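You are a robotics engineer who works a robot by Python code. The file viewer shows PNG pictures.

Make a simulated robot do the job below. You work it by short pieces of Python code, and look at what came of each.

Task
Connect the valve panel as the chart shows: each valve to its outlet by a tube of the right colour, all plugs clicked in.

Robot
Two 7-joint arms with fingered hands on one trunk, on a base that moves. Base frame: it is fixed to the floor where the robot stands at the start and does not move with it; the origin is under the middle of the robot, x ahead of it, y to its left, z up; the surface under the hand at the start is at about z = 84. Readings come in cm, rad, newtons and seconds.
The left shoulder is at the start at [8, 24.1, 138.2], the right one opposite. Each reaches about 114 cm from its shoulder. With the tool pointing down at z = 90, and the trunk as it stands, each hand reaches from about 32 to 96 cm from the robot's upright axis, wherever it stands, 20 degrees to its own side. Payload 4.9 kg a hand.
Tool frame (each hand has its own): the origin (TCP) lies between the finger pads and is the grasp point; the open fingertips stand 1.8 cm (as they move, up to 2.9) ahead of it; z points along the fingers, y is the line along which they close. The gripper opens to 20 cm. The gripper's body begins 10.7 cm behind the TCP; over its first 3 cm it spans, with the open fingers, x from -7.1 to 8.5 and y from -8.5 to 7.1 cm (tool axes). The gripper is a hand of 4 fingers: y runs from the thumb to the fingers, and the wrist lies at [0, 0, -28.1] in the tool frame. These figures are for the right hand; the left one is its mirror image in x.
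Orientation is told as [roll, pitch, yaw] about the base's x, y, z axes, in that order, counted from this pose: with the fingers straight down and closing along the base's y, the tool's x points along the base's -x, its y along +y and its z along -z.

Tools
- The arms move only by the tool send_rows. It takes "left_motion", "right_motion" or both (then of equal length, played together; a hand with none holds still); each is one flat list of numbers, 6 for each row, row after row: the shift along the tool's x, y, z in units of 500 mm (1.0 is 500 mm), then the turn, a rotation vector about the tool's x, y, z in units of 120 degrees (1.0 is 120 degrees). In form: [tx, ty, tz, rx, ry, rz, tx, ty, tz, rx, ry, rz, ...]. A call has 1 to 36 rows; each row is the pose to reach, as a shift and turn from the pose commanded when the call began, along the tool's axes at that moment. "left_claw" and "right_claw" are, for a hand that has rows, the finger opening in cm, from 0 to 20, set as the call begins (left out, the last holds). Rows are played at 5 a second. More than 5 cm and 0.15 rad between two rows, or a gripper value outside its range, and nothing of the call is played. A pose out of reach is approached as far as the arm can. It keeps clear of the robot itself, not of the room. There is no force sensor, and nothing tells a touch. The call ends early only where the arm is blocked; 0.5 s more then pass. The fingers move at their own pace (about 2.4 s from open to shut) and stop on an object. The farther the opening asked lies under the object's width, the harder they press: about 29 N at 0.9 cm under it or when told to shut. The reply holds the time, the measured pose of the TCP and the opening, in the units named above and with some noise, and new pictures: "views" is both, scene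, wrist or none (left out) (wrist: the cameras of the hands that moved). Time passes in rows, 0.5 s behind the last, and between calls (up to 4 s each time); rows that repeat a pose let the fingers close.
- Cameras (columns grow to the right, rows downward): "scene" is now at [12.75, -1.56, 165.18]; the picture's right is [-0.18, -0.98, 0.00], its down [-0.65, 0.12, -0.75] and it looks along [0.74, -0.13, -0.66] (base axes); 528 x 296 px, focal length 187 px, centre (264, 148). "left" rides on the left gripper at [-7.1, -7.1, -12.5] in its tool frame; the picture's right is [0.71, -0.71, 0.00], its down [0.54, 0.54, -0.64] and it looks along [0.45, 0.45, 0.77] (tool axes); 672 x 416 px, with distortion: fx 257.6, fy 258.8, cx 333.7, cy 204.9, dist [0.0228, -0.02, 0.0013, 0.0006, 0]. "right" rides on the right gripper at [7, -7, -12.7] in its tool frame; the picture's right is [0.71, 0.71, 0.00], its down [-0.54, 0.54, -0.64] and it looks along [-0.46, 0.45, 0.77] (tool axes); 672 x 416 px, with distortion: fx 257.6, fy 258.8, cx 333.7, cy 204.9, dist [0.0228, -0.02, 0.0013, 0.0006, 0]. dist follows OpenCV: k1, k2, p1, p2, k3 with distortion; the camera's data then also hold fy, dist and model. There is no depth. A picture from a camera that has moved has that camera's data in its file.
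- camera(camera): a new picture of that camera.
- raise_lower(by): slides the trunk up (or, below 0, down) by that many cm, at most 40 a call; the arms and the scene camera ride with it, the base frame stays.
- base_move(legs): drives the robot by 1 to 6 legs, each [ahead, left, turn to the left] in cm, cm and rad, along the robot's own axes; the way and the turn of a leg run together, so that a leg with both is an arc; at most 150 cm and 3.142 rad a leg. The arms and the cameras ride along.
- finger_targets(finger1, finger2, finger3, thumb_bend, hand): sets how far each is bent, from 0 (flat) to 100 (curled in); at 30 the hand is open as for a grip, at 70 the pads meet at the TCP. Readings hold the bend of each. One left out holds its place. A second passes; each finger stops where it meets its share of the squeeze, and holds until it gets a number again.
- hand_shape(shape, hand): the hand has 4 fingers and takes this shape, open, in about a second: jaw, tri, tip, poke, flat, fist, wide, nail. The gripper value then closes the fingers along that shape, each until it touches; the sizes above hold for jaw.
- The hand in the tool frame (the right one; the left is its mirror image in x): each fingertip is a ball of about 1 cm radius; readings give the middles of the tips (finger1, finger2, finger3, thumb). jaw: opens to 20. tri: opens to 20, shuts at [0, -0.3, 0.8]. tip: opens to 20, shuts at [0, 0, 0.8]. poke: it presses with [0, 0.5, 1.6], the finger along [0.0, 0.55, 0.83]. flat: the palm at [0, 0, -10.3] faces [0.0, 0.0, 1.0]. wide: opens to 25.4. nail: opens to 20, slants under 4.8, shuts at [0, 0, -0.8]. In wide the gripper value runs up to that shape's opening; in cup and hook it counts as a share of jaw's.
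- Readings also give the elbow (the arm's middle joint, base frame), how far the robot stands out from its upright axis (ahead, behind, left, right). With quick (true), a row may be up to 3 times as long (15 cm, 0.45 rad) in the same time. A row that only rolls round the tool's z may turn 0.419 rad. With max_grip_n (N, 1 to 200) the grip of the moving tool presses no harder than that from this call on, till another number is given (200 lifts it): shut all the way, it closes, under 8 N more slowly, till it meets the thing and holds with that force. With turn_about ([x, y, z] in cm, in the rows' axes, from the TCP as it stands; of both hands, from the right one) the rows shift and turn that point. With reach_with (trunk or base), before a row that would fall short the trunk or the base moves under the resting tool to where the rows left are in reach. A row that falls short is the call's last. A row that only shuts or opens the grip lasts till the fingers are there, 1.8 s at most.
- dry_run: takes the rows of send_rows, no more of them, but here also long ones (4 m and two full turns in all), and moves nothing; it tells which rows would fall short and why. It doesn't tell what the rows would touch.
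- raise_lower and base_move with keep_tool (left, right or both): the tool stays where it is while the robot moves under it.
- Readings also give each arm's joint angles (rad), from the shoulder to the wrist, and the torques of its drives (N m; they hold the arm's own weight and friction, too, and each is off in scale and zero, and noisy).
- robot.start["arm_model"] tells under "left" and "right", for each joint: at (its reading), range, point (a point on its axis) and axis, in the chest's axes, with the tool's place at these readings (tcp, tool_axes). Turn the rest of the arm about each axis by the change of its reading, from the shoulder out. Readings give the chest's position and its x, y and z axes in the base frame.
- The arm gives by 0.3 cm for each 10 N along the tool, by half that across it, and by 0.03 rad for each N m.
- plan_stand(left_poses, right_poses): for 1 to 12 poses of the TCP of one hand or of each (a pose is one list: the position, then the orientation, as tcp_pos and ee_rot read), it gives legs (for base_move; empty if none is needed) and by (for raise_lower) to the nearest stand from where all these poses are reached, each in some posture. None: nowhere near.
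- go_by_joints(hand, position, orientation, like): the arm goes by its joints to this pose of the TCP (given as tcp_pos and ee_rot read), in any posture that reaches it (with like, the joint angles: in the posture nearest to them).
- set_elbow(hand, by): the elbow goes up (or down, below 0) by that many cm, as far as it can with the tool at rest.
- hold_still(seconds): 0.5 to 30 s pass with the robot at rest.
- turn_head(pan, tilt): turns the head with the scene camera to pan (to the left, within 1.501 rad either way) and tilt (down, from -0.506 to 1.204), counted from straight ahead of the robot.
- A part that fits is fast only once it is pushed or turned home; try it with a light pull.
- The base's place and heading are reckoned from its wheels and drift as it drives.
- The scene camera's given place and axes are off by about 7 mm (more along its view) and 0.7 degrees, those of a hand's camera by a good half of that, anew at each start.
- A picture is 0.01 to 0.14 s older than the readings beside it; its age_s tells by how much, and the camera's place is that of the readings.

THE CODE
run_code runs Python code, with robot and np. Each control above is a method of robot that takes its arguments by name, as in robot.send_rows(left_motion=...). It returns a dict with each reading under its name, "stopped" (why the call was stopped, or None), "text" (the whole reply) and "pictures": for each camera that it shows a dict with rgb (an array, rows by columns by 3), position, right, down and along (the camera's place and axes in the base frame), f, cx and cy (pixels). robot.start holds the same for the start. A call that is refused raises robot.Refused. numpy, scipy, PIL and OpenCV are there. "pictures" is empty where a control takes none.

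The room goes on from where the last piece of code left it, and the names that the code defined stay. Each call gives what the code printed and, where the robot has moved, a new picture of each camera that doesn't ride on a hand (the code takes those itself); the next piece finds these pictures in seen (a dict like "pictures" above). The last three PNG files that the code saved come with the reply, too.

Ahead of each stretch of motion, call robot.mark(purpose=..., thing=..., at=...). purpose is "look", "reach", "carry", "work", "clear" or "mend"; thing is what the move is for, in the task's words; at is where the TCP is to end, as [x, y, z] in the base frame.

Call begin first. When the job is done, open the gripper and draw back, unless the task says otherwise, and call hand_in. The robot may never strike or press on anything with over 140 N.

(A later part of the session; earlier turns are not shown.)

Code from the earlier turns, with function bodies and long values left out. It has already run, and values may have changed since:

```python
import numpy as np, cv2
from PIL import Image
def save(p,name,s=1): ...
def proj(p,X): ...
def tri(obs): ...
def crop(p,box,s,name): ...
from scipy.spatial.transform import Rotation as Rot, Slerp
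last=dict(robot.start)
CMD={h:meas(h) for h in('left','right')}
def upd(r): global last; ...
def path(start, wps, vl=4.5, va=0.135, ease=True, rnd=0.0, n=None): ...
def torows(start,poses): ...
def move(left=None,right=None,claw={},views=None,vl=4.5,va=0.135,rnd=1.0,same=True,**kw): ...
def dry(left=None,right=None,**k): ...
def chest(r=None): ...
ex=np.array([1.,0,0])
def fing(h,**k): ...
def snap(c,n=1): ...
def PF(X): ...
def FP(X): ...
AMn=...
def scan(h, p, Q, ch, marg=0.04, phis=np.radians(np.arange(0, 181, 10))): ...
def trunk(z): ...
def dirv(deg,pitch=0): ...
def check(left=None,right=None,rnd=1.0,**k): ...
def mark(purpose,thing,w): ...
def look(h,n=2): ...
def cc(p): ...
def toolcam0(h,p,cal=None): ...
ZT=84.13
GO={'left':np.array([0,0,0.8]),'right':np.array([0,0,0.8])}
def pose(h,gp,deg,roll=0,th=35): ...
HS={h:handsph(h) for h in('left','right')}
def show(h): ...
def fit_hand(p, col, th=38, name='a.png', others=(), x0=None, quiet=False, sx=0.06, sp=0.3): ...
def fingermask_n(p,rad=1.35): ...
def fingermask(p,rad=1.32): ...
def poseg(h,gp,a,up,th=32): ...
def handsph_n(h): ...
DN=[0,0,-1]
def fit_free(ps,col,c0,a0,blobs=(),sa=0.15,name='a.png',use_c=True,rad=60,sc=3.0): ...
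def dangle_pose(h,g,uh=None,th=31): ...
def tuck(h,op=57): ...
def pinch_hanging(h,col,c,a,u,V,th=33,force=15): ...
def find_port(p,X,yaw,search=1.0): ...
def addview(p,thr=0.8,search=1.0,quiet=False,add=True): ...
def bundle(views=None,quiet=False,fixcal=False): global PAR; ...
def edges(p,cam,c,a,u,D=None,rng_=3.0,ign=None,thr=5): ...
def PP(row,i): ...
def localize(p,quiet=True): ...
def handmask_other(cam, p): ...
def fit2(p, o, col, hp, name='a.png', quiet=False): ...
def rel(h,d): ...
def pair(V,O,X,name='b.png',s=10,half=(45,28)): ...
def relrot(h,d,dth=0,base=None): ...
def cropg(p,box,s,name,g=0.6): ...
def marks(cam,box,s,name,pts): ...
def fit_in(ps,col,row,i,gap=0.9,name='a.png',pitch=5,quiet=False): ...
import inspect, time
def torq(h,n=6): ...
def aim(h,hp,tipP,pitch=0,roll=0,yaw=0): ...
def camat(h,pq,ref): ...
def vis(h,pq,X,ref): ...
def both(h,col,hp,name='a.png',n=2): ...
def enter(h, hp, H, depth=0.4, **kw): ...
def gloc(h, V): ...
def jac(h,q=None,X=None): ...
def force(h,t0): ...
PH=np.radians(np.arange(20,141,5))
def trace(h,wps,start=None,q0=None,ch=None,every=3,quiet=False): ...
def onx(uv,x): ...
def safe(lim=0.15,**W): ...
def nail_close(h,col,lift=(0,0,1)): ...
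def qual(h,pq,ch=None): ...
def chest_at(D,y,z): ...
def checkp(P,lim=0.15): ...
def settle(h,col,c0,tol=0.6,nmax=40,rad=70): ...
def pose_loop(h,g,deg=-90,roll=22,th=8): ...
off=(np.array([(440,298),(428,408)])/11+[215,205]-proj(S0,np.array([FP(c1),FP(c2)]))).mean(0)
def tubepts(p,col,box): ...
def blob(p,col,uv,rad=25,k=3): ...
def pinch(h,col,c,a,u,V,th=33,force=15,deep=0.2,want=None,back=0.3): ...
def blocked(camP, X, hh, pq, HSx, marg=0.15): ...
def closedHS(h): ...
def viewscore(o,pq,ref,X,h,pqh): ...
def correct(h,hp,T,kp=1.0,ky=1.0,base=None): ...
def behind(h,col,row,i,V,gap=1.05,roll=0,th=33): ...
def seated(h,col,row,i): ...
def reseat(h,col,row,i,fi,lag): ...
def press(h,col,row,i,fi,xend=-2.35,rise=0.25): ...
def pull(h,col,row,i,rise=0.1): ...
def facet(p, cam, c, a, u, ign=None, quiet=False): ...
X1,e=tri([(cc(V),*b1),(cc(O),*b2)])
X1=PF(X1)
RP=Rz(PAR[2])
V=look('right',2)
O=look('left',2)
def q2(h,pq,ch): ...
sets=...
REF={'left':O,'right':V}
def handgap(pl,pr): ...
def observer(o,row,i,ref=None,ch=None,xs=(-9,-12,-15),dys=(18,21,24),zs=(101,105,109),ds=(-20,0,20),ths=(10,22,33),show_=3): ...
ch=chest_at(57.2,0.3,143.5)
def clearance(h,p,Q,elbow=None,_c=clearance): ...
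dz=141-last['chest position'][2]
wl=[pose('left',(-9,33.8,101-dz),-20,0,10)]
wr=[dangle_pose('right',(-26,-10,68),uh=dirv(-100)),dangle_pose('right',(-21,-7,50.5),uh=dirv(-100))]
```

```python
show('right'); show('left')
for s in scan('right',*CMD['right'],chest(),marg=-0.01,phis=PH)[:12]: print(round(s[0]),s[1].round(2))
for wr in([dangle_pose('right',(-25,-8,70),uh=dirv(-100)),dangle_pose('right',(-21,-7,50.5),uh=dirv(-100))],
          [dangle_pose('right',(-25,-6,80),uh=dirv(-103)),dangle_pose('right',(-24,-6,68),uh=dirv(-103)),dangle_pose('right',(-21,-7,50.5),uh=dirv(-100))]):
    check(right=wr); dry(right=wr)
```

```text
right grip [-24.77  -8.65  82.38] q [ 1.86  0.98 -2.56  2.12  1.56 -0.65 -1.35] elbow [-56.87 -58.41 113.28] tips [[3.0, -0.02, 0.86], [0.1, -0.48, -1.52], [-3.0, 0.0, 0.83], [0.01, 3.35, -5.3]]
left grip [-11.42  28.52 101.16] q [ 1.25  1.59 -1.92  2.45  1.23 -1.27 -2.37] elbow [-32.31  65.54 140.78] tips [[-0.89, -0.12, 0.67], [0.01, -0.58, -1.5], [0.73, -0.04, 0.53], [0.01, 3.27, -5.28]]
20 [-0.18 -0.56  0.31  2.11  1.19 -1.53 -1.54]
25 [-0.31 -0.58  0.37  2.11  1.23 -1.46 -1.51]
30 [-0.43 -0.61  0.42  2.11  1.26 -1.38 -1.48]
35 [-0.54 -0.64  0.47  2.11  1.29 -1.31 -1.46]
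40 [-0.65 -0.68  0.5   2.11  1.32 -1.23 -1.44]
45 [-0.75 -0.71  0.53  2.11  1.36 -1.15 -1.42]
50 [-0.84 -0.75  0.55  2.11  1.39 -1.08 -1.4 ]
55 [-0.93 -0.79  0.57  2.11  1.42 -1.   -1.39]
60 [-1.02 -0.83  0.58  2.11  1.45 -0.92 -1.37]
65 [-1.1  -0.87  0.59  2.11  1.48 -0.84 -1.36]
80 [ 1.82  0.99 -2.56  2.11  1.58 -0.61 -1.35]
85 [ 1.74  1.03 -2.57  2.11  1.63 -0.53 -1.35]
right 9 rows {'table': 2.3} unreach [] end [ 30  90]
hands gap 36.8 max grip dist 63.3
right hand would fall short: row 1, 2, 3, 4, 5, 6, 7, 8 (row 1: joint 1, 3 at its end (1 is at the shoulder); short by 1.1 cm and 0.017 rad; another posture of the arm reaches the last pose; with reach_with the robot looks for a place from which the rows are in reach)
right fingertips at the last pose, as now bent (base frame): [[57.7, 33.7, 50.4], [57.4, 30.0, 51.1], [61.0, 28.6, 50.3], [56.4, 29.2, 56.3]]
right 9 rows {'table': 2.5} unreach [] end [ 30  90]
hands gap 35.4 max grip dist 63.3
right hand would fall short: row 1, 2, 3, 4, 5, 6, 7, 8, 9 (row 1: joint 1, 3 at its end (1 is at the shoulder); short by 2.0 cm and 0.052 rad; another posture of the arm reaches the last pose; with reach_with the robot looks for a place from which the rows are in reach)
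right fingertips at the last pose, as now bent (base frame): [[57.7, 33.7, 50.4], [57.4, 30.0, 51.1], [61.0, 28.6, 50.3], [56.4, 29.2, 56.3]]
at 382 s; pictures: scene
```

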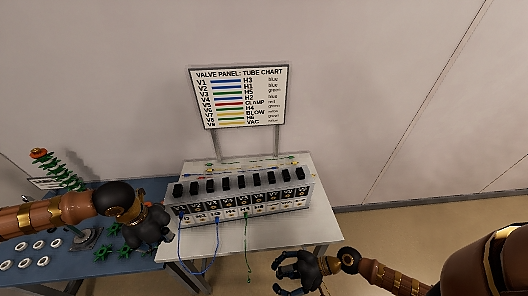

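```python
PHA=np.radians(np.arange(0,181,10))
def br(h,pq,ch=None,b=1):
    m=AMn[h]; s=[o for o in scan(h,*pq,ch or chest(),marg=0.02,phis=PHA) if o[1][1]*b>0]
    if not s: return '   --      '
    mg=[np.minimum(o[1]-m['lo'],m['hi']-o[1]).min() for o in s]; return '%3d-%3d %.2f'%(s[0][0],s[-1][0],max(mg))
for b in(1,-1):
    print('branch',b)
    for g in((-24,-8,75),(-23,-7,62),(-19,0,49)):
        print(g,[br('right',dangle_pose('right',g,uh=dirv(-d)),b=b) for d in(40,60,80,100,120)])
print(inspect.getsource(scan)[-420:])
```

```text
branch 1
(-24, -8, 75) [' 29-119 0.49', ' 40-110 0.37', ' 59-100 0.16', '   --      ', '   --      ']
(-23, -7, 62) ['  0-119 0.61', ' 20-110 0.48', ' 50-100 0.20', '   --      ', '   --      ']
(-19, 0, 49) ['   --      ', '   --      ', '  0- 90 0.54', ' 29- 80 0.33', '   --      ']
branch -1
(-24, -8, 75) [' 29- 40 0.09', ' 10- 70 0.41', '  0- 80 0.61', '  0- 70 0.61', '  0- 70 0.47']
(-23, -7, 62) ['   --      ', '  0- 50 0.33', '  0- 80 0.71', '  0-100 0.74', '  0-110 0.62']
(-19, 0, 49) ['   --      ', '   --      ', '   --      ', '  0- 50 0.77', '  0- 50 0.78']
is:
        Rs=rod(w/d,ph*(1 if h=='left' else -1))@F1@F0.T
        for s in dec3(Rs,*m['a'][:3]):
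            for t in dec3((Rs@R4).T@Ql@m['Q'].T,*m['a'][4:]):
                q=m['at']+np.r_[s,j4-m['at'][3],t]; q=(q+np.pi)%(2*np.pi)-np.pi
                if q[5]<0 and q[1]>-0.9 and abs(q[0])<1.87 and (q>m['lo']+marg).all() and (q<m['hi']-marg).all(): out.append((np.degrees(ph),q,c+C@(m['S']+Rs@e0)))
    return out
at 382 s; pictures: none, as the robot has not moved
```

```python
def scan(h,p,Q,ch,marg=0.04,phis=np.radians(np.arange(0,181,10)),_s=scan): return [o for o in _s(h,p,Q,ch,marg,phis) if o[1][1]>0]
def tilt_pose(h,g,yaw,pit,th=31):
    # plug axis tipped 'pit' degrees from straight down toward the side opposite the wrist
    u=dirv(yaw); t=np.radians(pit); return poseg(h,g,DN*np.cos(t)-u*np.sin(t),u*np.cos(t)+DN*-np.sin(t),th)
def tubeclear(h,pq,xy=(-18.8,0.0),z=(47,86)):
    c=PF(pq[0]+HS[h][:,:3]@pq[1].T); d=np.c_[c[:,:2]-xy,np.maximum(0,np.maximum(c[:,2]-z[1],z[0]-c[:,2]))]; return (np.linalg.norm(d,axis=1)-HS[h][:,3]).min()
for z in(76,68,60,54):
    res=[]
    for x in(-27,-24,-21):
        for y in(-10,-7):
            for yaw in(-100,-85,-70):
                for pit in(0,20,40,55):
                    pq=tilt_pose('right',(x,y,z),yaw,pit); ct=clearance('right',*pq)['table']; tc=tubeclear('right',pq)
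                    if ct>1.5 and tc>1.5:
                        q=q2('right',pq,chest())
                        if q>0.05: res.append((round(float(q),2),x,y,yaw,pit,round(float(ct),1),round(float(tc),1)))
    print(z,sorted(res)[::-1][:7])
```

```text
Traceback (most recent call last):
  File "code155", line 13, in <module>
    pq=tilt_pose('right',(x,y,z),yaw,pit); ct=clearance('right',*pq)['table']; tc=tubeclear('right',pq)
  File "code155", line 4, in tilt_pose
    u=dirv(yaw); t=np.radians(pit); return poseg(h,g,DN*np.cos(t)-u*np.sin(t),u*np.cos(t)+DN*-np.sin(t),th)
                                                     ~~^~~~~~~~~~
TypeError: can't multiply sequence by non-int of type 'numpy.float64'
at 382 s; pictures: none, as the robot has not moved
```

```python
DN=np.array(DN,float)
for z in(76,68,60,54):
    res=[]
    for x in(-27,-24,-21):
        for y in(-10,-7):
            for yaw in(-100,-85,-70):
                for pit in(0,20,40,55):
                    pq=tilt_pose('right',(x,y,z),yaw,pit); ct=clearance('right',*pq)['table']; tc=tubeclear('right',pq)
                    if ct>1.5 and tc>1.5:
                        q=q2('right',pq,chest())
                        if q>0.05: res.append((round(float(q),2),x,y,yaw,pit,round(float(ct),1),round(float(tc),1)))
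    print(z,sorted(res)[::-1][:7])
```

```text
76 [(0.25, -24, -10, -70, 55, 1.7, 1.9), (0.24, -24, -7, -70, 55, 1.9, 3.1), (0.23, -27, -7, -100, 55, 4.2, 1.7), (0.19, -27, -10, -100, 55, 4.0, 2.9), (0.18, -27, -7, -85, 55, 4.3, 2.5), (0.18, -27, -10, -70, 55, 4.7, 3.6), (0.17, -27, -7, -70, 55, 4.9, 3.6)]
68 [(0.37, -24, -7, -85, 40, 5.2, 6.2), (0.34, -21, -7, -85, 40, 4.2, 5.8), (0.32, -24, -10, -85, 40, 5.1, 9.1), (0.3, -27, -10, -85, 40, 6.9, 10.2), (0.29, -27, -7, -70, 40, 5.0, 6.8), (0.28, -21, -10, -85, 40, 4.1, 8.8), (0.25, -27, -7, -85, 40, 7.0, 7.7)]
60 [(0.53, -27, -7, -70, 20, 5.0, 6.8), (0.51, -21, -7, -85, 20, 5.1, 5.8), (0.5, -24, -7, -70, 20, 5.0, 5.6), (0.49, -21, -10, -85, 20, 5.1, 8.8), (0.46, -21, -7, -70, 20, 5.0, 5.1), (0.46, -24, -10, -70, 20, 5.0, 8.4), (0.46, -27, -10, -70, 20, 5.0, 9.6)]
54 [(0.66, -21, -10, -70, 0, 1.6, 8.1), (0.63, -21, -7, -70, 0, 1.6, 5.1), (0.51, -24, -10, -70, 0, 1.6, 8.4), (0.49, -24, -7, -70, 0, 1.6, 5.6), (0.37, -21, -7, -100, 20, 13.4, 6.5), (0.36, -27, -10, -70, 0, 1.9, 9.4), (0.35, -21, -7, -85, 0, 2.0, 5.8)]
at 382 s; pictures: none, as the robot has not moved
```

```python
def dryok(**W):
    r=robot.dry_run(**{h+'_motion':torows(CMD[h],path(CMD[h],w,rnd=1.0,n=min(36,len(path(CMD[h],w,rnd=1.0))))) for h,w in W.items()}); t=r['text']
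    if 'fall short' in t: print(t[:400]); return False
    return True
wr=[tilt_pose('right',(-26,-8,79),-90,38),tilt_pose('right',(-25,-8,68),-86,40),tilt_pose('right',(-23,-8,58),-90,20),tilt_pose('right',(-21,-7.5,50.5),-93,4)]
trace('right',wr,every=4); safe(right=wr); print(min(tubeclear('right',pq) for pq in path(CMD['right'],wr,rnd=1.0)))
for pq in wr+[dangle_pose('right',(-19,0,49),uh=dirv(-93))]: print([(round(s[0]),round(float(clearance('right',*pq,elbow=s[2])['table']),1)) for s in scan('right',*pq,chest(),phis=np.radians([20,50,80,110]))],[round(float(min(np.linalg.norm([max(0,-14.5+0.062*e[1]-e[0]),max(0,-40.8-e[1]),max(0,e[2]-84.1,76-e[2])])-5.5 for e in PF(np.linspace(pq[0]-28.1*pq[1][:,2],s[2],20)))),1) for s in scan('right',*pq,chest(),phis=np.radians([20,50,80,110]))])
print(dryok(right=wr))
```

```text
8 75 [ 1.42  0.44 -2.22  0.78  2.46 -1.5  -2.55] [ 30  95]
  12 75 [ 1.34  0.44 -2.23  0.78  2.33 -0.99 -2.48] [ 25 100]
  13 75 [ 1.31  0.44 -2.23  0.78  2.32 -0.92 -2.46] [ 25 100]
right rows 14 max jump 0.99 margin 0.06 bad [0, 1, 2, 3, 4]
right 14 rows {'table': 2.3} unreach [0, 1, 2, 3, 4, 5] end [ 30  90]
hands gap 36.5 max grip dist 63.6
Traceback (most recent call last):
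  File "code157", line 6, in <module>
    trace('right',wr,every=4); safe(right=wr); print(min(tubeclear('right',pq) for pq in path(CMD['right'],wr,rnd=1.0)))
                               ~~~~^^^^^^^^^^
  File "code115", line 8, in safe
    assert ok,'not safe'
           ^^
AssertionError: not safe
at 382 s; pictures: none, as the robot has not moved
```

```python
def pathq(h,w,ch=None,start=None): return [round(float(q2(h,pq,ch or chest())),2) for pq in path(start or CMD[h],w,rnd=1.0)]
best=[]
for y1,p1 in((-75,10),(-65,15),(-80,25)):
  for y2,p2 in((-70,45),(-80,52),(-90,55)):
    w=[tilt_pose('right',(-24.5,-7,82),y1,p1),tilt_pose('right',(-25.5,-7,77),y2,p2),tilt_pose('right',(-24.5,-7,68),-84,40),tilt_pose('right',(-22,-7,58),-88,20),tilt_pose('right',(-21,-7.5,50.5),-92,4)]
    ps=path(CMD['right'],w,rnd=1.0); q=pathq('right',w); ct=min(clearance('right',*pq)['table'] for pq in ps); tc=min(tubeclear('right',pq) for pq in ps)
    print(y1,p1,y2,p2,min(q[2:]),q[:3],round(ct,1),round(tc,1)); best.append((min(q[2:]) if ct>1 and tc>1 else -1,w))
wr=max(best,key=lambda b:b[0])[1]; print(dryok(right=wr))
for pq in wr+[dangle_pose('right',(-19,0,49),uh=dirv(-93))]: print([(round(s[0]),round(float(min(np.linalg.norm([max(0,-14.5+0.062*e[1]-e[0]),max(0,-40.8-e[1]),max(0,e[2]-84.1,76-e[2])])-5.5 for e in PF(np.linspace(pq[0]-28.1*pq[1][:,2],s[2],20)))),1)) for s in scan('right',*pq,chest(),phis=np.radians([20,50,80,110]))])
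```

```text
-75 10 -70 45 0.0 [0.04, 0.1, 0.15] -5.5 5.9
-75 10 -80 52 0.0 [0.04, 0.1, 0.15] -2.7 0.8
-75 10 -90 55 0.0 [0.04, 0.1, 0.15] -5.5 0.3
-65 15 -70 45 0.0 [0.04, 0.1, 0.15] -5.5 5.7
-65 15 -80 52 0.0 [0.04, 0.1, 0.16] -2.7 0.5
-65 15 -90 55 0.0 [0.04, 0.1, 0.16] -5.5 0.2
-80 25 -70 45 0.0 [0.02, 0.06, 0.09] -3.5 5.9
-80 25 -80 52 0.0 [0.02, 0.06, 0.09] -0.7 3.2
-80 25 -90 55 0.0 [0.02, 0.06, 0.09] -5.5 0.2
right hand would fall short: row 12 (row 12: joint 5, 6 at its end (1 is at the shoulder); short by 1.5 cm and 0.017 rad; another posture of the arm reaches the last pose; with reach_with the robot looks for a place from which the rows are in reach)
right fingertips at the last pose, as now bent (base frame): [[57.0, 33.1, 50.4], [57.2, 29.4, 51.0], [61.0, 28.5, 50.3], [56.0, 28.2, 56.1]]
False
[(80, 2.8)]
[(20, 6.9), (110, 2.9)]
[(20, 5.8), (50, 5.5), (80, 4.6)]
[(20, 5.4), (50, 5.0), (80, 4.1)]
[(20, 6.2), (50, 5.8), (80, 4.9)]
[(20, 5.2), (50, 4.5), (80, 3.2)]
at 382 s; pictures: scene
```

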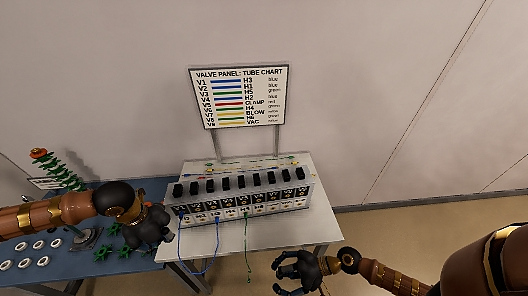

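```python
def tilt_pose(h,g,yaw,pit,th=31):
    u=dirv(yaw); t=np.radians(pit); return poseg(h,g,DN*np.cos(t)+u*np.sin(t),u*np.cos(t)-DN*np.sin(t),th)
import itertools
t_=time.time(); LV=[]
for z in(78,72,66,60,55):
    res={}
    for x,y,yaw,pit in itertools.product((-28,-25,-22),(-9,-5),(-105,-92,-79,-66),(-30,-15,0,15,30)):
        pq=tilt_pose('right',(x,y,z),yaw,pit); ct=clearance('right',*pq)['table']; tc=tubeclear('right',pq)
        if ct>1.2 and tc>1.2:
            s=scan('right',*pq,chest(),marg=0.02,phis=np.radians([50,75,100])); m=AMn['right']; q=max([np.minimum(o[1]-m['lo'],m['hi']-o[1]).min() for o in s],default=0)
            if q>0.03: res[(x,y,yaw,pit)]=(q,ct)
    LV.append((z,res)); print(z,len(res),sorted([(round(float(v[0]),2),k,round(float(v[1]),1)) for k,v in res.items()])[::-1][:6])
print(time.time()-t_)
```

```text
78 20 [(0.26, (-25, -5, -66, 30), 1.6), (0.23, (-25, -9, -66, 30), 1.4), (0.18, (-28, -5, -66, 30), 4.6), (0.18, (-28, -5, -66, 15), 2.3), (0.18, (-28, -9, -66, 15), 2.1), (0.17, (-25, -5, -79, 30), 1.8)]
72 16 [(0.14, (-28, -5, -66, 15), 1.8), (0.14, (-28, -9, -66, 15), 1.5), (0.12, (-25, -5, -79, 30), 1.3), (0.12, (-28, -5, -66, 30), 3.0), (0.12, (-28, -5, -79, -30), 1.4), (0.11, (-28, -9, -66, 30), 2.8)]
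66 24 [(0.49, (-22, -9, -79, -30), 3.4), (0.46, (-22, -5, -79, -30), 3.6), (0.45, (-25, -5, -66, -30), 3.6), (0.43, (-28, -5, -66, -30), 4.0), (0.41, (-28, -9, -66, -30), 4.0), (0.4, (-22, -5, -66, -30), 2.5)]
60 33 [(0.57, (-22, -5, -66, -15), 2.5), (0.55, (-22, -9, -66, -15), 2.5), (0.54, (-25, -5, -66, -15), 2.5), (0.5, (-25, -9, -66, -15), 2.5), (0.45, (-28, -5, -66, -15), 2.5), (0.42, (-22, -5, -79, -15), 2.5)]
55 25 [(0.52, (-25, -5, -79, -15), 7.9), (0.49, (-25, -9, -79, -15), 7.9), (0.48, (-22, -5, -79, -15), 7.5), (0.46, (-28, -5, -66, -15), 7.5), (0.42, (-28, -9, -66, -15), 7.5), (0.41, (-28, -9, -79, -15), 8.8)]
2.556213140487671
at 382 s; pictures: none, as the robot has not moved
```

```python
res=[]
for x,y,yaw,pit in itertools.product((-33,-31,-29,-27),(-6,-2,2,5),(-90,-80,-70,-60),(0,15)):
    ps=[tilt_pose('right',(x,y,z),yaw,pit) for z in(80,72,64,56)]
    ct=min(clearance('right',*pq)['table'] for pq in ps); tc=min(tubeclear('right',pq) for pq in ps)
    if ct>1.5 and tc>1.5:
        m=AMn['right']; q=min(max([np.minimum(o[1]-m['lo'],m['hi']-o[1]).min() for o in scan('right',*pq,chest(),marg=0.02,phis=np.radians([60,75,90,105]))],default=0) for pq in ps)
        res.append((round(float(q),2),x,y,yaw,pit,round(float(ct),1),round(float(tc),1)))
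res.sort(reverse=True); print(res[:12])
```

```text
[(0.11, -33, 5, -60, 15, 2.2, 2.7), (0.08, -33, 2, -60, 15, 2.0, 4.1), (0.07, -31, 5, -70, 15, 3.3, 2.6), (0.05, -33, -2, -60, 15, 1.8, 5.6), (0.04, -31, 2, -70, 15, 3.1, 3.2), (0.04, -33, -6, -60, 15, 1.5, 7.6), (0.03, -27, -2, -80, 15, 2.2, 3.1), (0.03, -27, -6, -80, 15, 1.9, 6.3), (0.02, -29, 5, -80, 15, 4.6, 1.9), (0.02, -33, 5, -70, 0, 3.4, 4.4), (0.0, -27, 2, -90, 0, 4.4, 1.8), (0.0, -27, -2, -90, 15, 4.2, 3.9)]
at 382 s; pictures: none, as the robot has not moved
```

```python
def evalw(h,w):
    ps=path(CMD[h],w,rnd=1.0); m=AMn[h]
    q=[round(float(max([np.minimum(o[1]-m['lo'],m['hi']-o[1]).min() for o in scan(h,*pq,chest(),marg=0.0,phis=np.radians([45,60,75,90,105]))],default=-1)),2) for pq in ps]
    print(q,'table',round(min(clearance(h,*pq)['table'] for pq in ps),1),'tube',round(min(tubeclear(h,pq) for pq in ps),1),'dry',dryok(**{h:w}))
for A in((-32,3,-62,15),(-31,0,-62,15),(-30,0,-68,18)):
    x,y,yw,pt=A
    wr=[tilt_pose('right',(-28,-3,82),-75,12),tilt_pose('right',(x,y,77),yw,pt),tilt_pose('right',(x,y,62),yw,pt-3),tilt_pose('right',(-28,-3,54),-70,-5),tilt_pose('right',(-22,-7,50.5),-85,-5)]
    evalw('right',wr)
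```

```text
[0.03, 0.06, 0.1, 0.13, 0.14, 0.14, 0.12, 0.1, 0.1, 0.14, 0.24, 0.4, 0.55, 0.58] table -0.5 tube 2.6 dry True
[0.03, 0.06, 0.1, 0.13, 0.15, 0.14, 0.12, 0.11, 0.11, 0.15, 0.25, 0.4, 0.55, 0.58] table -1.3 tube 2.7 dry True
[0.03, 0.06, 0.1, 0.13, 0.13, 0.11, 0.08, 0.07, 0.08, 0.13, 0.25, 0.4, 0.55, 0.58] table -0.6 tube 2.4 dry True
at 382 s; pictures: scene
```

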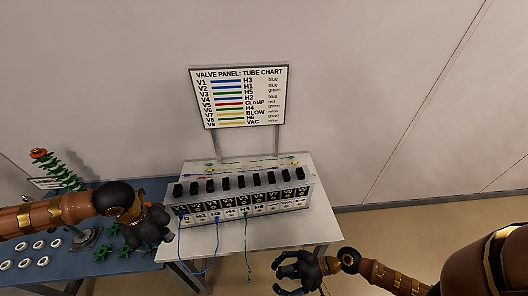

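```python
def forearm(h,pq,phis=(60,75,90)):
    o=[min(np.linalg.norm([max(0,-14.5+0.062*e[1]-e[0]),max(0,-40.8-e[1]),max(0,e[2]-84.1,79.5-e[2])])-5.5 for e in PF(np.linspace(pq[0]-28.1*pq[1][:,2],s[2],25))) for s in scan(h,*pq,chest(),marg=0,phis=np.radians(phis))]
    return round(float(min(o)),1) if o else None
DOWN=[tilt_pose('right',(-29,-3,82),-75,12),tilt_pose('right',(-32.5,3,77),-63,15),tilt_pose('right',(-32.5,3,62),-63,13),tilt_pose('right',(-30,0,53.5),-68,0),tilt_pose('right',(-22,-7,50.3),-88,-3)]
evalw('right',DOWN); print([forearm('right',pq) for pq in path(CMD['right'],DOWN,rnd=1.0)],[round(float(clearance('right',*pq)['table']),1) for pq in path(CMD['right'],DOWN,rnd=1.0)], forearm('right',dangle_pose('right',(-19,0,49),uh=dirv(-92))))
```

```text
[0.02, 0.05, 0.08, 0.1, 0.12, 0.11, 0.1, 0.08, 0.08, 0.09, 0.14, 0.25, 0.32, 0.42, 0.49] table 0.8 tube 2.6 dry True
[12.2, 12.5, 13.0, 12.9, 11.9, 9.6, 6.5, 3.6, 2.0, 1.3, 1.7, 2.8, 3.8, 4.7, 5.1] [2.8, 3.7, 4.6, 5.8, 6.0, 6.1, 6.3, 3.5, 2.0, 1.3, 0.8, 3.2, 5.2, 6.7, 7.5] 4.6
at 382 s; pictures: scene
```

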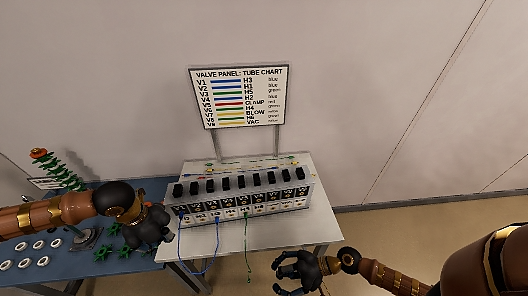

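```python
wl=[pose('left',(-9,33.8,101),-20,0,10)]; print(dryok(left=wl))
mark('mend','green tube, hanging plug',DOWN); move(left=wl,right=DOWN,vl=3.5,va=0.1,max_grip_n=15)
V=look('right',3); save(V,'b.png',2); show('right'); show('left')
```

```text
True
right grip [-22.03  -7.14  50.12] q [ 1.41  0.35 -2.07  0.77  1.94 -1.05 -2.38] elbow [-43.38 -36.76  98.26] tips [[3.0, -0.02, 0.86], [-0.02, -0.53, -1.62], [-3.0, 0.0, 0.83], [-0.01, 3.32, -5.37]]
left grip [ -8.88  33.98 100.98] q [ 1.4   1.59 -1.92  2.4   1.2  -1.19 -2.43] elbow [-38.33  67.49 140.5 ] tips [[-0.89, -0.12, 0.67], [0.02, -0.46, -1.61], [0.73, -0.04, 0.53], [0.01, 3.19, -5.32]]
at 387 s; pictures: scene, b.png
```

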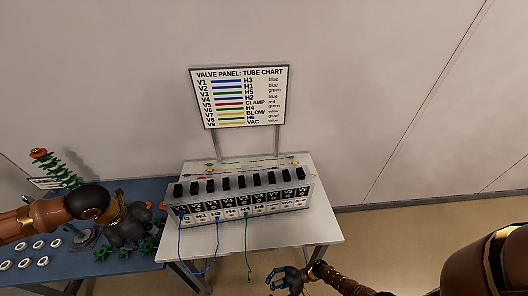

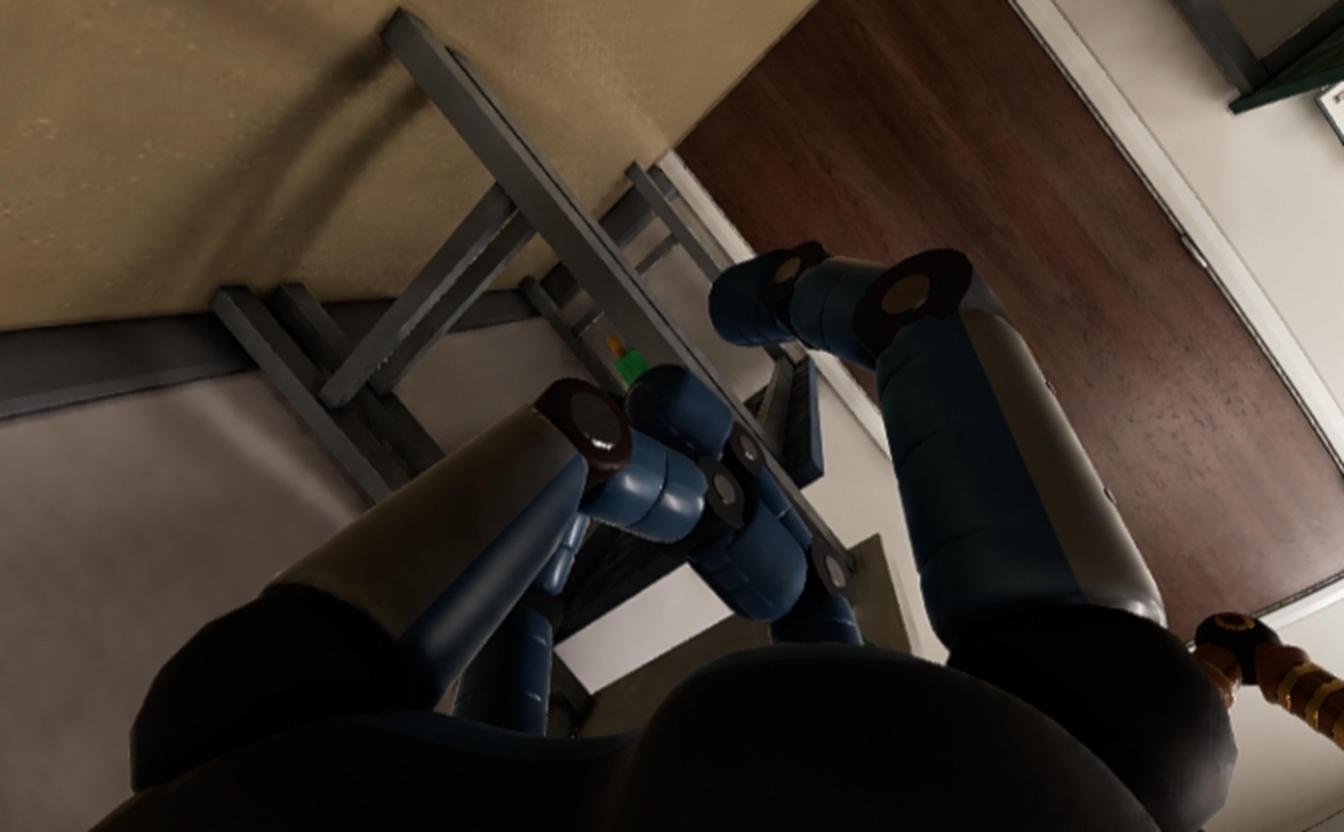

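```python
S=snap('scene',3); bs=blob(S,'green',np.array([249,281]),8,2); print(bs)
X1,e=tri([(cc(V),317,185.5),(S,*(bs-off))]); X1=PF(X1); print(X1,e)
c,a,u=fit_free([V],'green',X1,DN,use_c=False,sc=1.0); Va=V
```

```text
None
Traceback (most recent call last):
  File "code164", line 2, in <module>
    X1,e=tri([(cc(V),317,185.5),(S,*(bs-off))]); X1=PF(X1); print(X1,e)
                                     ~~^~~~
TypeError: unsupported operand type(s) for -: 'NoneType' and 'float'
at 387 s; pictures: none, as the robot has not moved
```

```python
crop(S,(235,256,295,296),16,'b.png'); p,Q=V['tool']; print(proj(S,p+V['tips']@Q.T))
c,a,u=fit_free([V],'green',(-18.5,0,48.5),DN,use_c=True,sc=1.5,rad=40); Va=V
```

```text
[[267.78 298.45]
 [271.14 289.58]
 [265.27 284.23]
 [274.42 286.18]]
green [-16.57   2.43  49.25] a [ 0.03  0.13 -0.99] u [-0.45 -0.89 -0.13] rms 0.22 n 67 sd [1.18 0.38 0.13] [0.9 4.6 7.6]
at 387 s; pictures: b.png, a.png
```

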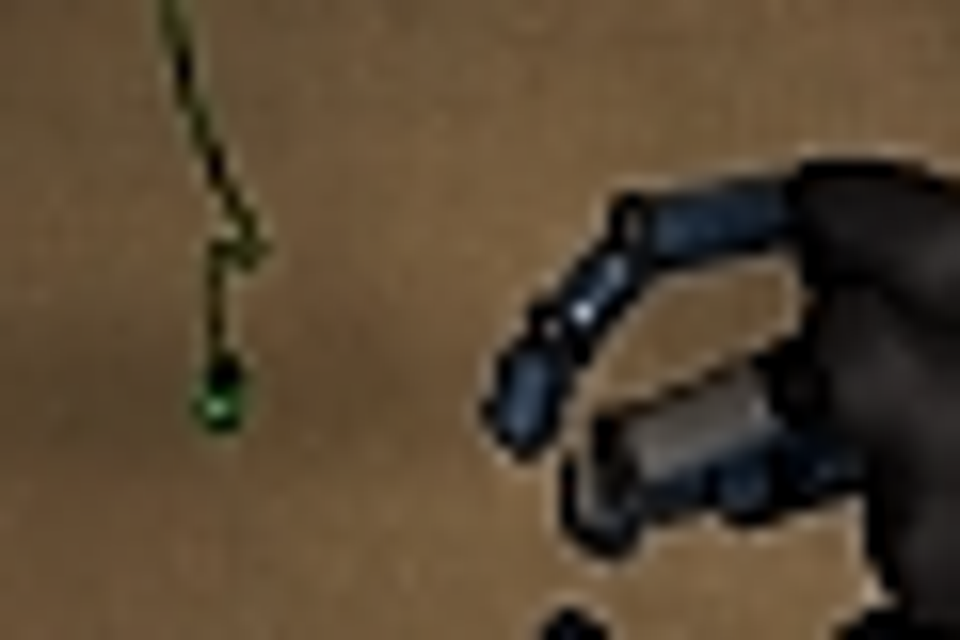

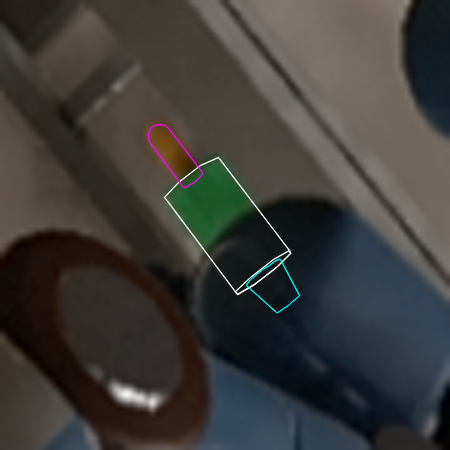

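```python
uv=proj(cc(V),FP(c))[0]; X1,e=tri([(cc(V),*uv),(S,248.6-2.2,281.1+2.0)]); X1=PF(X1); print(X1,e)
print([br('right',dangle_pose('right',X1,uh=dirv(-d),th=28)) for d in(80,90,100,110,120)],[forearm('right',dangle_pose('right',X1,uh=dirv(-d),th=28),(40,60,80)) for d in(90,100,110)])
w=[dangle_pose('right',X1+[-0.9,-3.8,0.4],uh=dirv(-102),th=29)]; safe(right=w); assert dryok(right=w)
mark('mend','green tube, hanging plug',[dangle_pose('right',X1)]); move(right=w,vl=2.5)
V=look('right',4); c,a,u=fit_free([V,Va],'green',X1,DN,rad=40,sc=1.0); u2,ct_=facet(V,cc(V),FP(c),RP@a,RP@u,fingermask(V)); u2=u2@RP; print(u2)
```

```text
[-16.49   2.79  49.22] [array([ 0.5, -0.6]), array([ 0.1, -0.2])]
['   --      ', '  0-119 0.51', '  0-110 0.68', ' 29- 59 0.30', ' 40- 80 0.05'] [1.7, 6.5, 9.9]
right 2 rows {} unreach [] end [ 30  70]
hands gap 54.2 max grip dist 65.2
green [-16.52   2.52  49.21] a [ 0.02  0.11 -0.99] u [-0.45 -0.89 -0.1 ] rms 0.21 n 163 sd [0.1  0.02 0.02] [0.4 1.6 2.9]
facet: turn 0.5 contrast 4.8 rows 4
[-0.46 -0.88 -0.1 ]
at 388 s; pictures: scene, a.png
```

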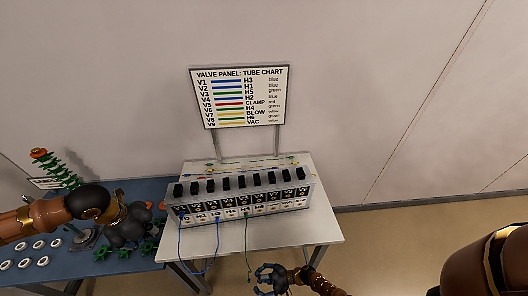

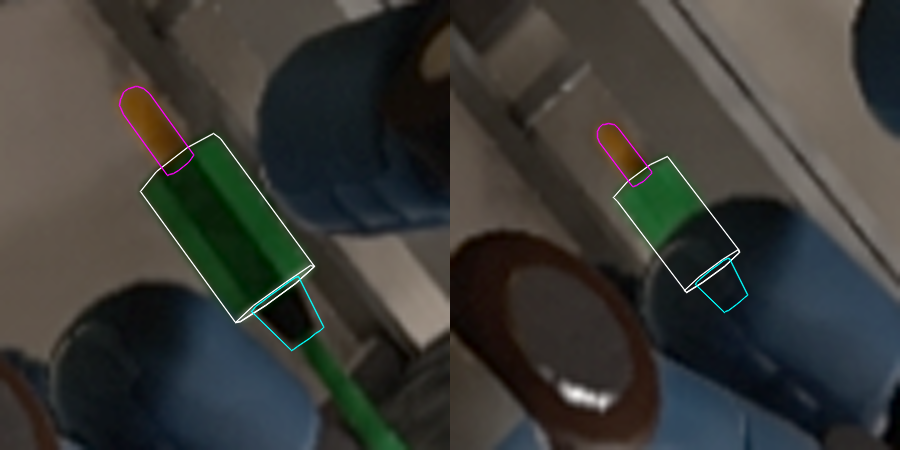

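```python
def pinch(h,col,c,a,uh,V,th=30,force_=15,deep=0.15,back=0.3,tol=0.35,purpose='reach'):
    g=c-a*back; uh=uh-a*(uh@a); uh=uh/np.linalg.norm(uh)
    t,Q=V['tool']; d=CMD[h][0]-t; d=d if np.linalg.norm(d)<0.4 else d*0
    w=[poseg(h,g+uh*2.3,a,uh,th),poseg(h,g-uh*deep,a,uh,th)]; w=[(p+0.6*d,Q) for p,Q in w]
    safe(**{h:w}); assert dryok(**{h:w}); mark(purpose,col+' tube, its plug',w); move(**{h:w},vl=1.4,max_grip_n=force_)
    V0=look(h,3); hp=fit_hand(V0,col,th,sx=0.3,name='a.png',sp=0.05)
    t=np.radians(th); a0=np.array([0,-np.cos(t),np.sin(t)]); u0=np.array([0,-np.sin(t),-np.cos(t)]); e=hp['c']-(GO[h]+a0*back+u0*deep); print('offset x,along,up',e[0].round(2),(e@a0).round(2),(e@u0).round(2))
    if abs(e[0])>0.6 or abs(e@a0)>tol or abs(e@u0)>tol:
        assert np.linalg.norm(e)<1.5; p,Q=CMD[h]; move(**{h:[(p+Q@e,Q)]})
    fing(h,finger1=70,finger3=70)
    for k in range(4):
        T=np.array(last[h+'_fingertips']); s=np.linalg.norm(T[0]-T[2])
        if s<3.22: break
        upd(robot.hold_still(seconds=0.5))
    print('spacing',round(s,2),T.tolist()); V1=look(h,3); hp=fit_hand(V1,col,th,name='b.png',sp=0.05); facet(V1,toolcam0(h,V1),hp['c'],hp['a'],np.cross(hp['a'],ex),fingermask(V1)); return hp
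for d in(108,112,116): print(d,[br('right',poseg('right',c-a*0.3,a,dirv(-d),th)) for th in(29,32)])
hpR=pinch('right','green',c,a,dirv(-111),V,th=31,purpose='mend')
```

```text
108 [' 10-100 0.52', ' 20- 90 0.44']
112 [' 20- 50 0.43', ' 29- 59 0.30']
116 [' 29- 50 0.28', ' 29- 50 0.18']
right 2 rows {} unreach [] end [ 30  50]
hands gap 52.3 max grip dist 62.8
right c [ 0.   -0.29  0.94] tip [-0.02 -2.6   2.34] theta 31.3 yaw 0.5 spin -4 pinch behind/above 0.29 -0.07 rms 0.2 n 129 sd [0.06 0.05 0.13] [0.6 1.3]
offset x,along,up 0.0 0.02 -0.12
right [67.0, 80.0, 67.0, 100.0] [[1.7, -0.05, 0.91], [0.04, -0.5, -1.53], [-1.7, -0.01, 0.92], [0.03, 3.3, -5.35]] 5.64
spacing 3.16 [[1.57, -0.17, 1.06], [-0.04, -0.51, -1.62], [-1.59, -0.01, 1.1], [0.05, 3.28, -5.46]]
right c [ 0.02 -0.29  1.41] tip [-0.   -2.64  2.75] theta 29.7 yaw 0.5 spin -1 pinch behind/above 0.34 0.19 rms 0.16 n 102 sd [0.06 0.05 0.14] [0.7 1.3]
facet: turn 4.0 contrast 2.7 rows 4
at 392 s; pictures: scene, a.png, b.png
```

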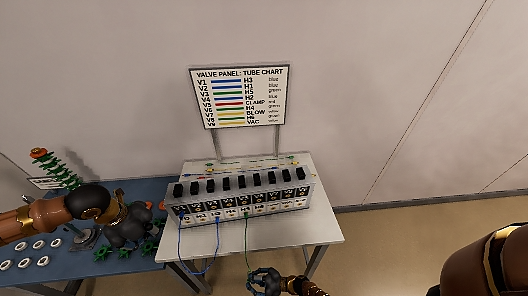

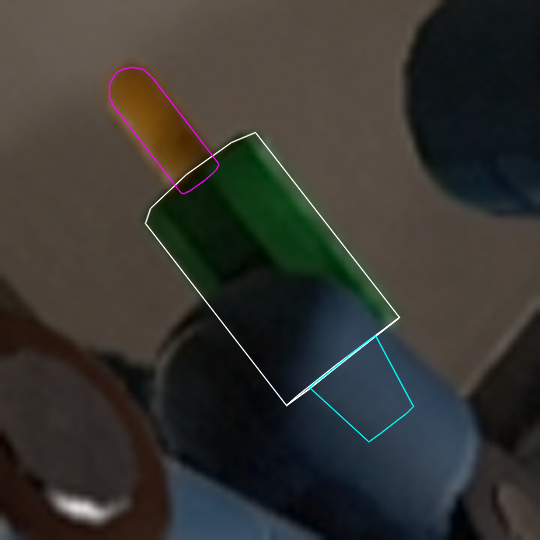

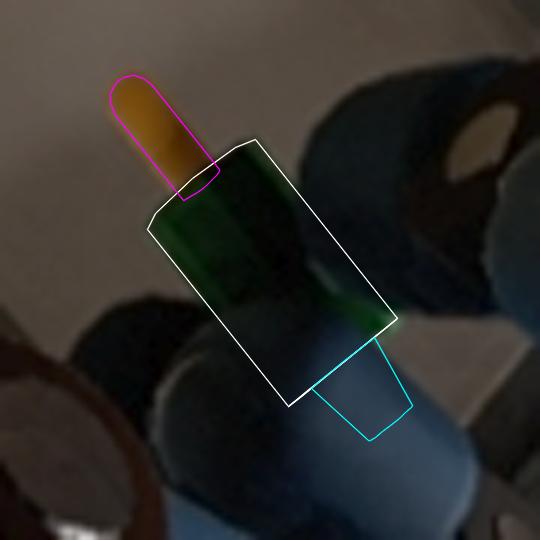

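```python
H=PP(1,2)
def blend(A,B,t,g=None,h='right'):
    Q=Slerp([0,1],Rot.from_matrix([A[1],B[1]]))(t).as_matrix(); return (FP(g)-Q@GO[h],Q)
end=aim('right',hpR,H+[-1.5,0,0],pitch=-3)
up=[tilt_pose('right',(-22,0,51.5),-95,-2),tilt_pose('right',(-30,1,54.5),-68,0),tilt_pose('right',(-32.5,3,62),-63,13),tilt_pose('right',(-32.5,3,74),-63,17)]
up+=[blend(up[-1],end,0.4,(-26,6,88)),blend(up[-1],end,0.85,(-14,11,99)),end]
evalw('right',up); print([forearm('right',pq) for pq in path(CMD['right'],up,rnd=1.0)][:12]); check(right=up)
```

```text
[0.31, 0.23, 0.21, 0.21, 0.23, 0.21, 0.13, 0.09, 0.08, 0.09, 0.12, 0.18, 0.27, 0.35, 0.3, 0.28, 0.27, 0.28, 0.3, 0.32, 0.35, 0.4, 0.48, 0.52] table 0.6 tube -0.6 dry True
[8.0, 8.4, 7.3, 5.0, 3.8, 2.6, 1.5, 1.4, 2.4, 4.7, 8.2, 12.0]
right 24 rows {'panel': 3.2, 'valves': 5.3, 'table': 0.6} unreach [] end [ 50 120]
hands gap 7.0 max grip dist 61.8
at 392 s; pictures: scene
```

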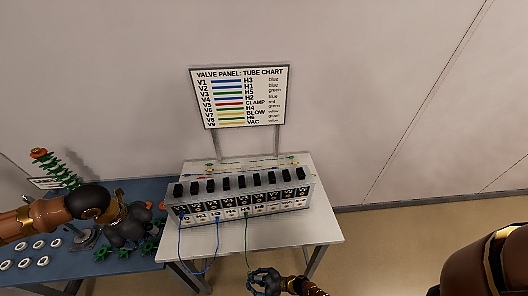

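```python
up[0]=tilt_pose('right',(-21,0.5,52),-97,-2); up[1]=tilt_pose('right',(-30,1,55),-69,0)
assert dryok(right=up); mark('carry','green tube, plug to V3',up); move(right=up,vl=3.5,va=0.12)
print(last['right_fingertips']); hp,V,O=both('right','green',hpR); pair(V,O,H+[-2,0,0]); print(H-hp['tipP'],len(V['ports']),len(O['ports']))
```

```text
right off by [ 0.18 -0.24 -0.12] [0.   0.01 0.  ]
[[1.57, 0.05, 1.04], [0.09, -0.51, -1.51], [-1.58, 0.03, 1.12], [-0.03, 3.21, -5.27]]
right tip [-1.27 12.78 97.15] yaw -0.8 pitch 2.4 | tool tip [ 0.02 -2.73  2.85] theta 24.3 behind 0.56 rms 0.49 [106, 96]
[ 1.27 -0.01  0.32] 2 0
at 398 s; pictures: scene, a.png, b.png
```

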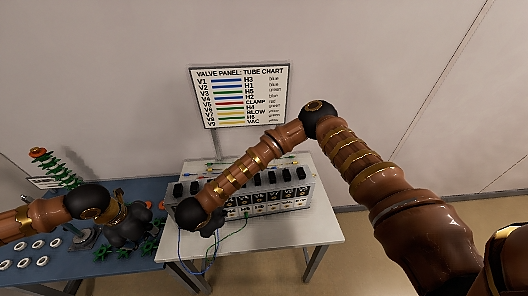

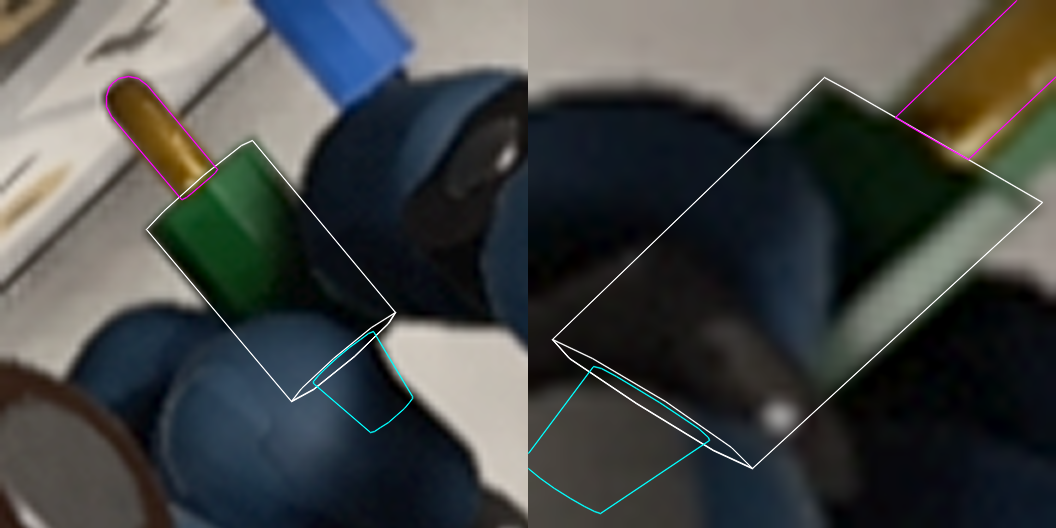

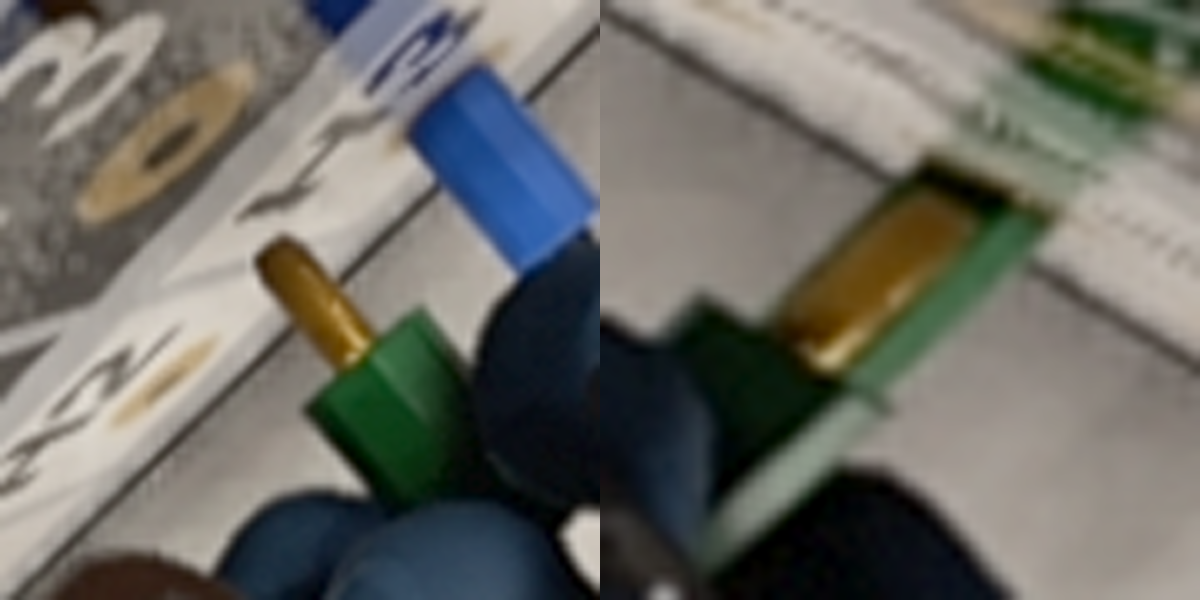

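```python
im=cv2.resize(O['rgb'],None,fx=2,fy=2,interpolation=cv2.INTER_CUBIC); co=cc(O); print(PF(co['position']))
for r in(0,1):
    for i in range(6):
        t=np.linspace(0,2*np.pi,24); z=proj(co,np.array([FP(PP(r,i)+[0,1.1*np.cos(k),1.1*np.sin(k)]) for k in t]))*2; cv2.polylines(im,[z.astype(np.int32)],True,(255,0,0),1)
Image.fromarray(im).save('a.png'); addview(V,add=False); localize(V,quiet=False); save(V,'b.png',2)
```

```text
[ -3.08  38.7  114.9 ]
right ports U3(0.84 +0.04 -0.06) U4(0.90 -0.00 +0.05)
loc right [ 0.01  0.   -0.04] [ 0.2 -0.6  1.1] res 0.6
at 398 s; pictures: a.png, b.png
```

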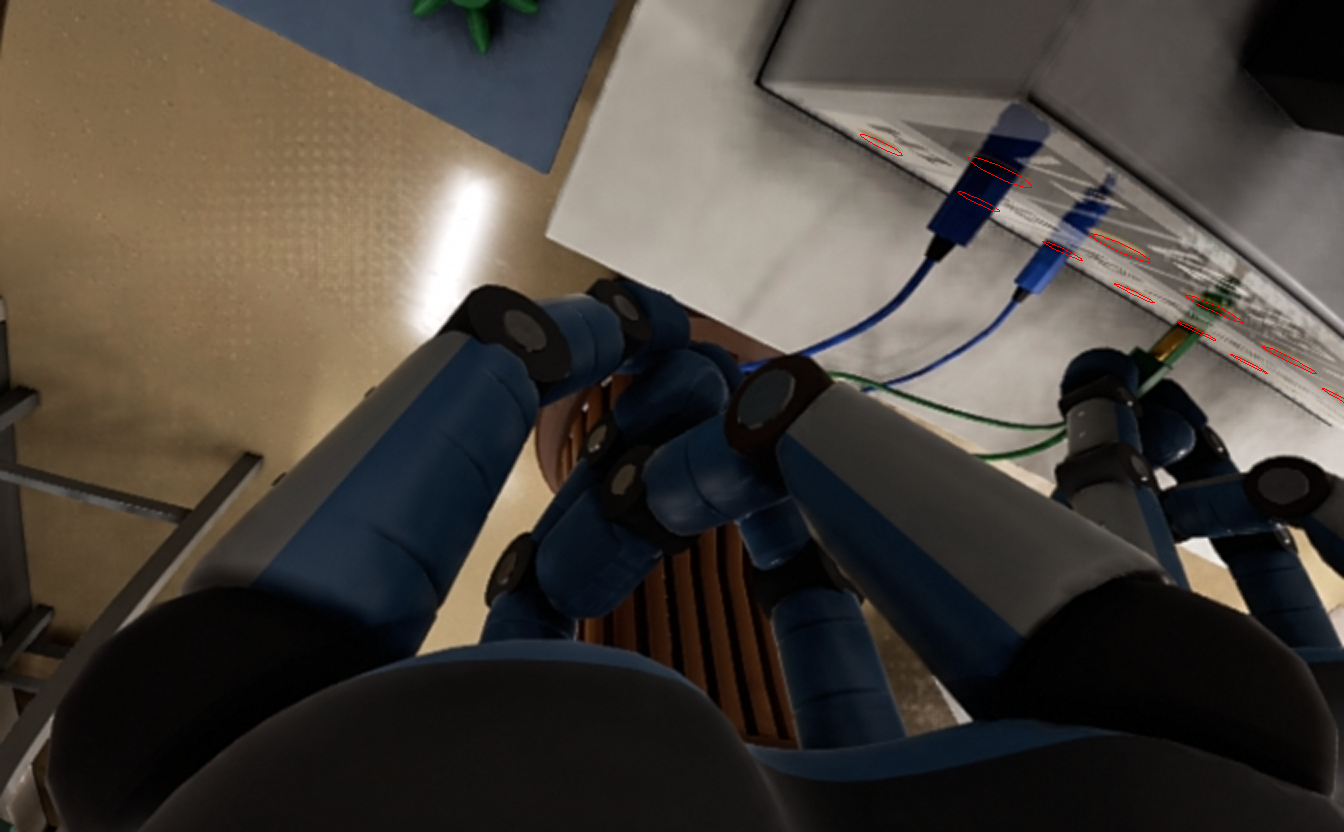

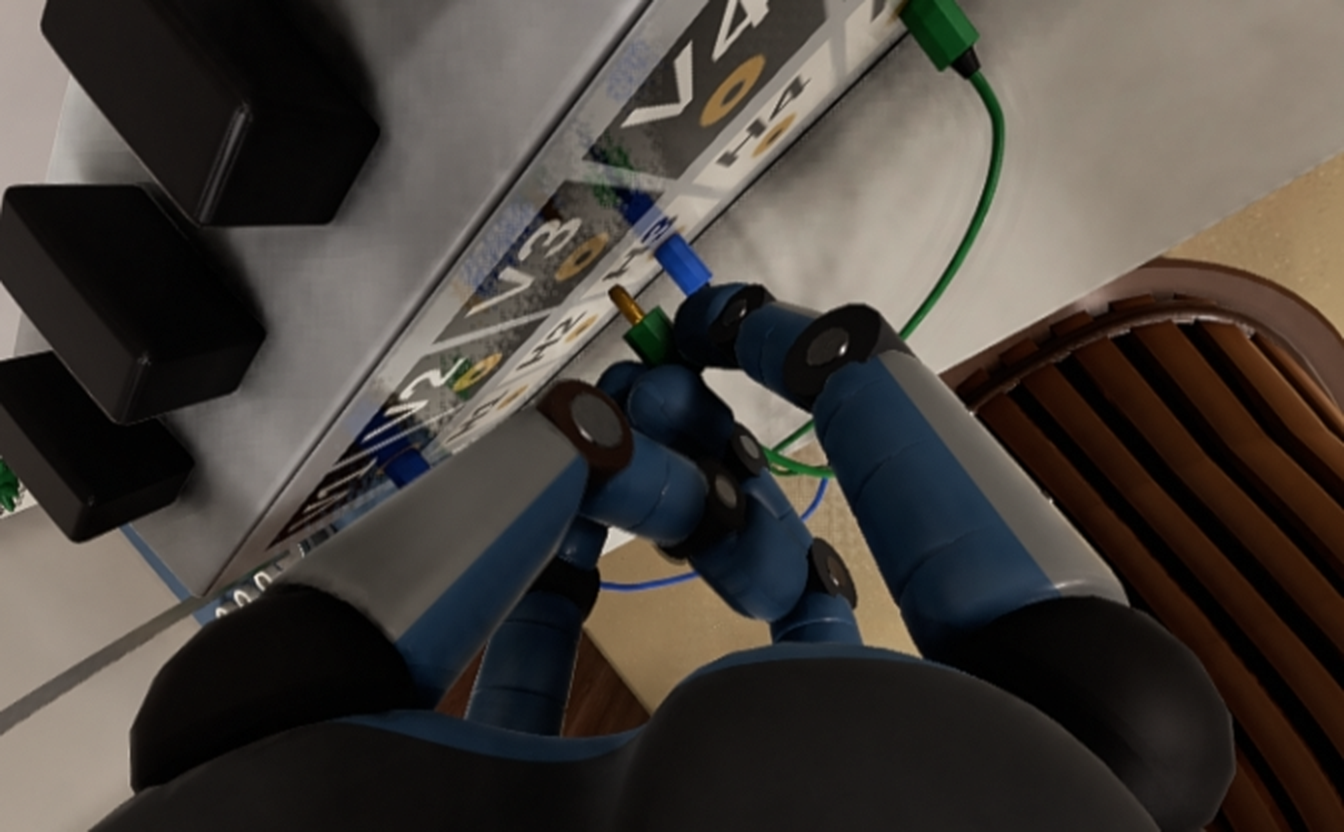

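```python
src=inspect.getsource(observer).replace("if not v or v[0]<0.1 or","if not v or v[0]<0.1 or v[2][0]>-8.3 or").replace("ths=(10,22,33)","ths=(-5,10,22,33)"); exec(src)
wl=[observer('left',1,2,xs=(-10,-12,-14,-16),dys=(18,21),zs=(101,104))]; safe(left=wl); assert dryok(left=wl)
mark('look','green tube, plug at V3',wl); move(left=wl,vl=3)
hp,V,O=both('right','green',hpR); pair(V,O,H+[-2,0,0]); print(H-hp['tipP'],len(V['ports']),len(O['ports']))
```

```text
((-16, 33.8, 104), 0, -5, 1.03, 34, 75, 6.3) 0.15
((-16, 30.8, 101), 20, -5, 0.84, 33, 77, 3.8) 0.15
left 5 rows {} unreach [] end [ 70 120]
hands gap 6.7 max grip dist 24.4
right tip [-1.33 12.72 97.35] yaw -0.9 pitch 1.2 | tool tip [ 0.11 -2.79  2.64] theta 25.5 behind 0.53 rms 0.29 [104, 86]
[1.33 0.06 0.12] 2 2
at 400 s; pictures: scene, a.png, b.png
```

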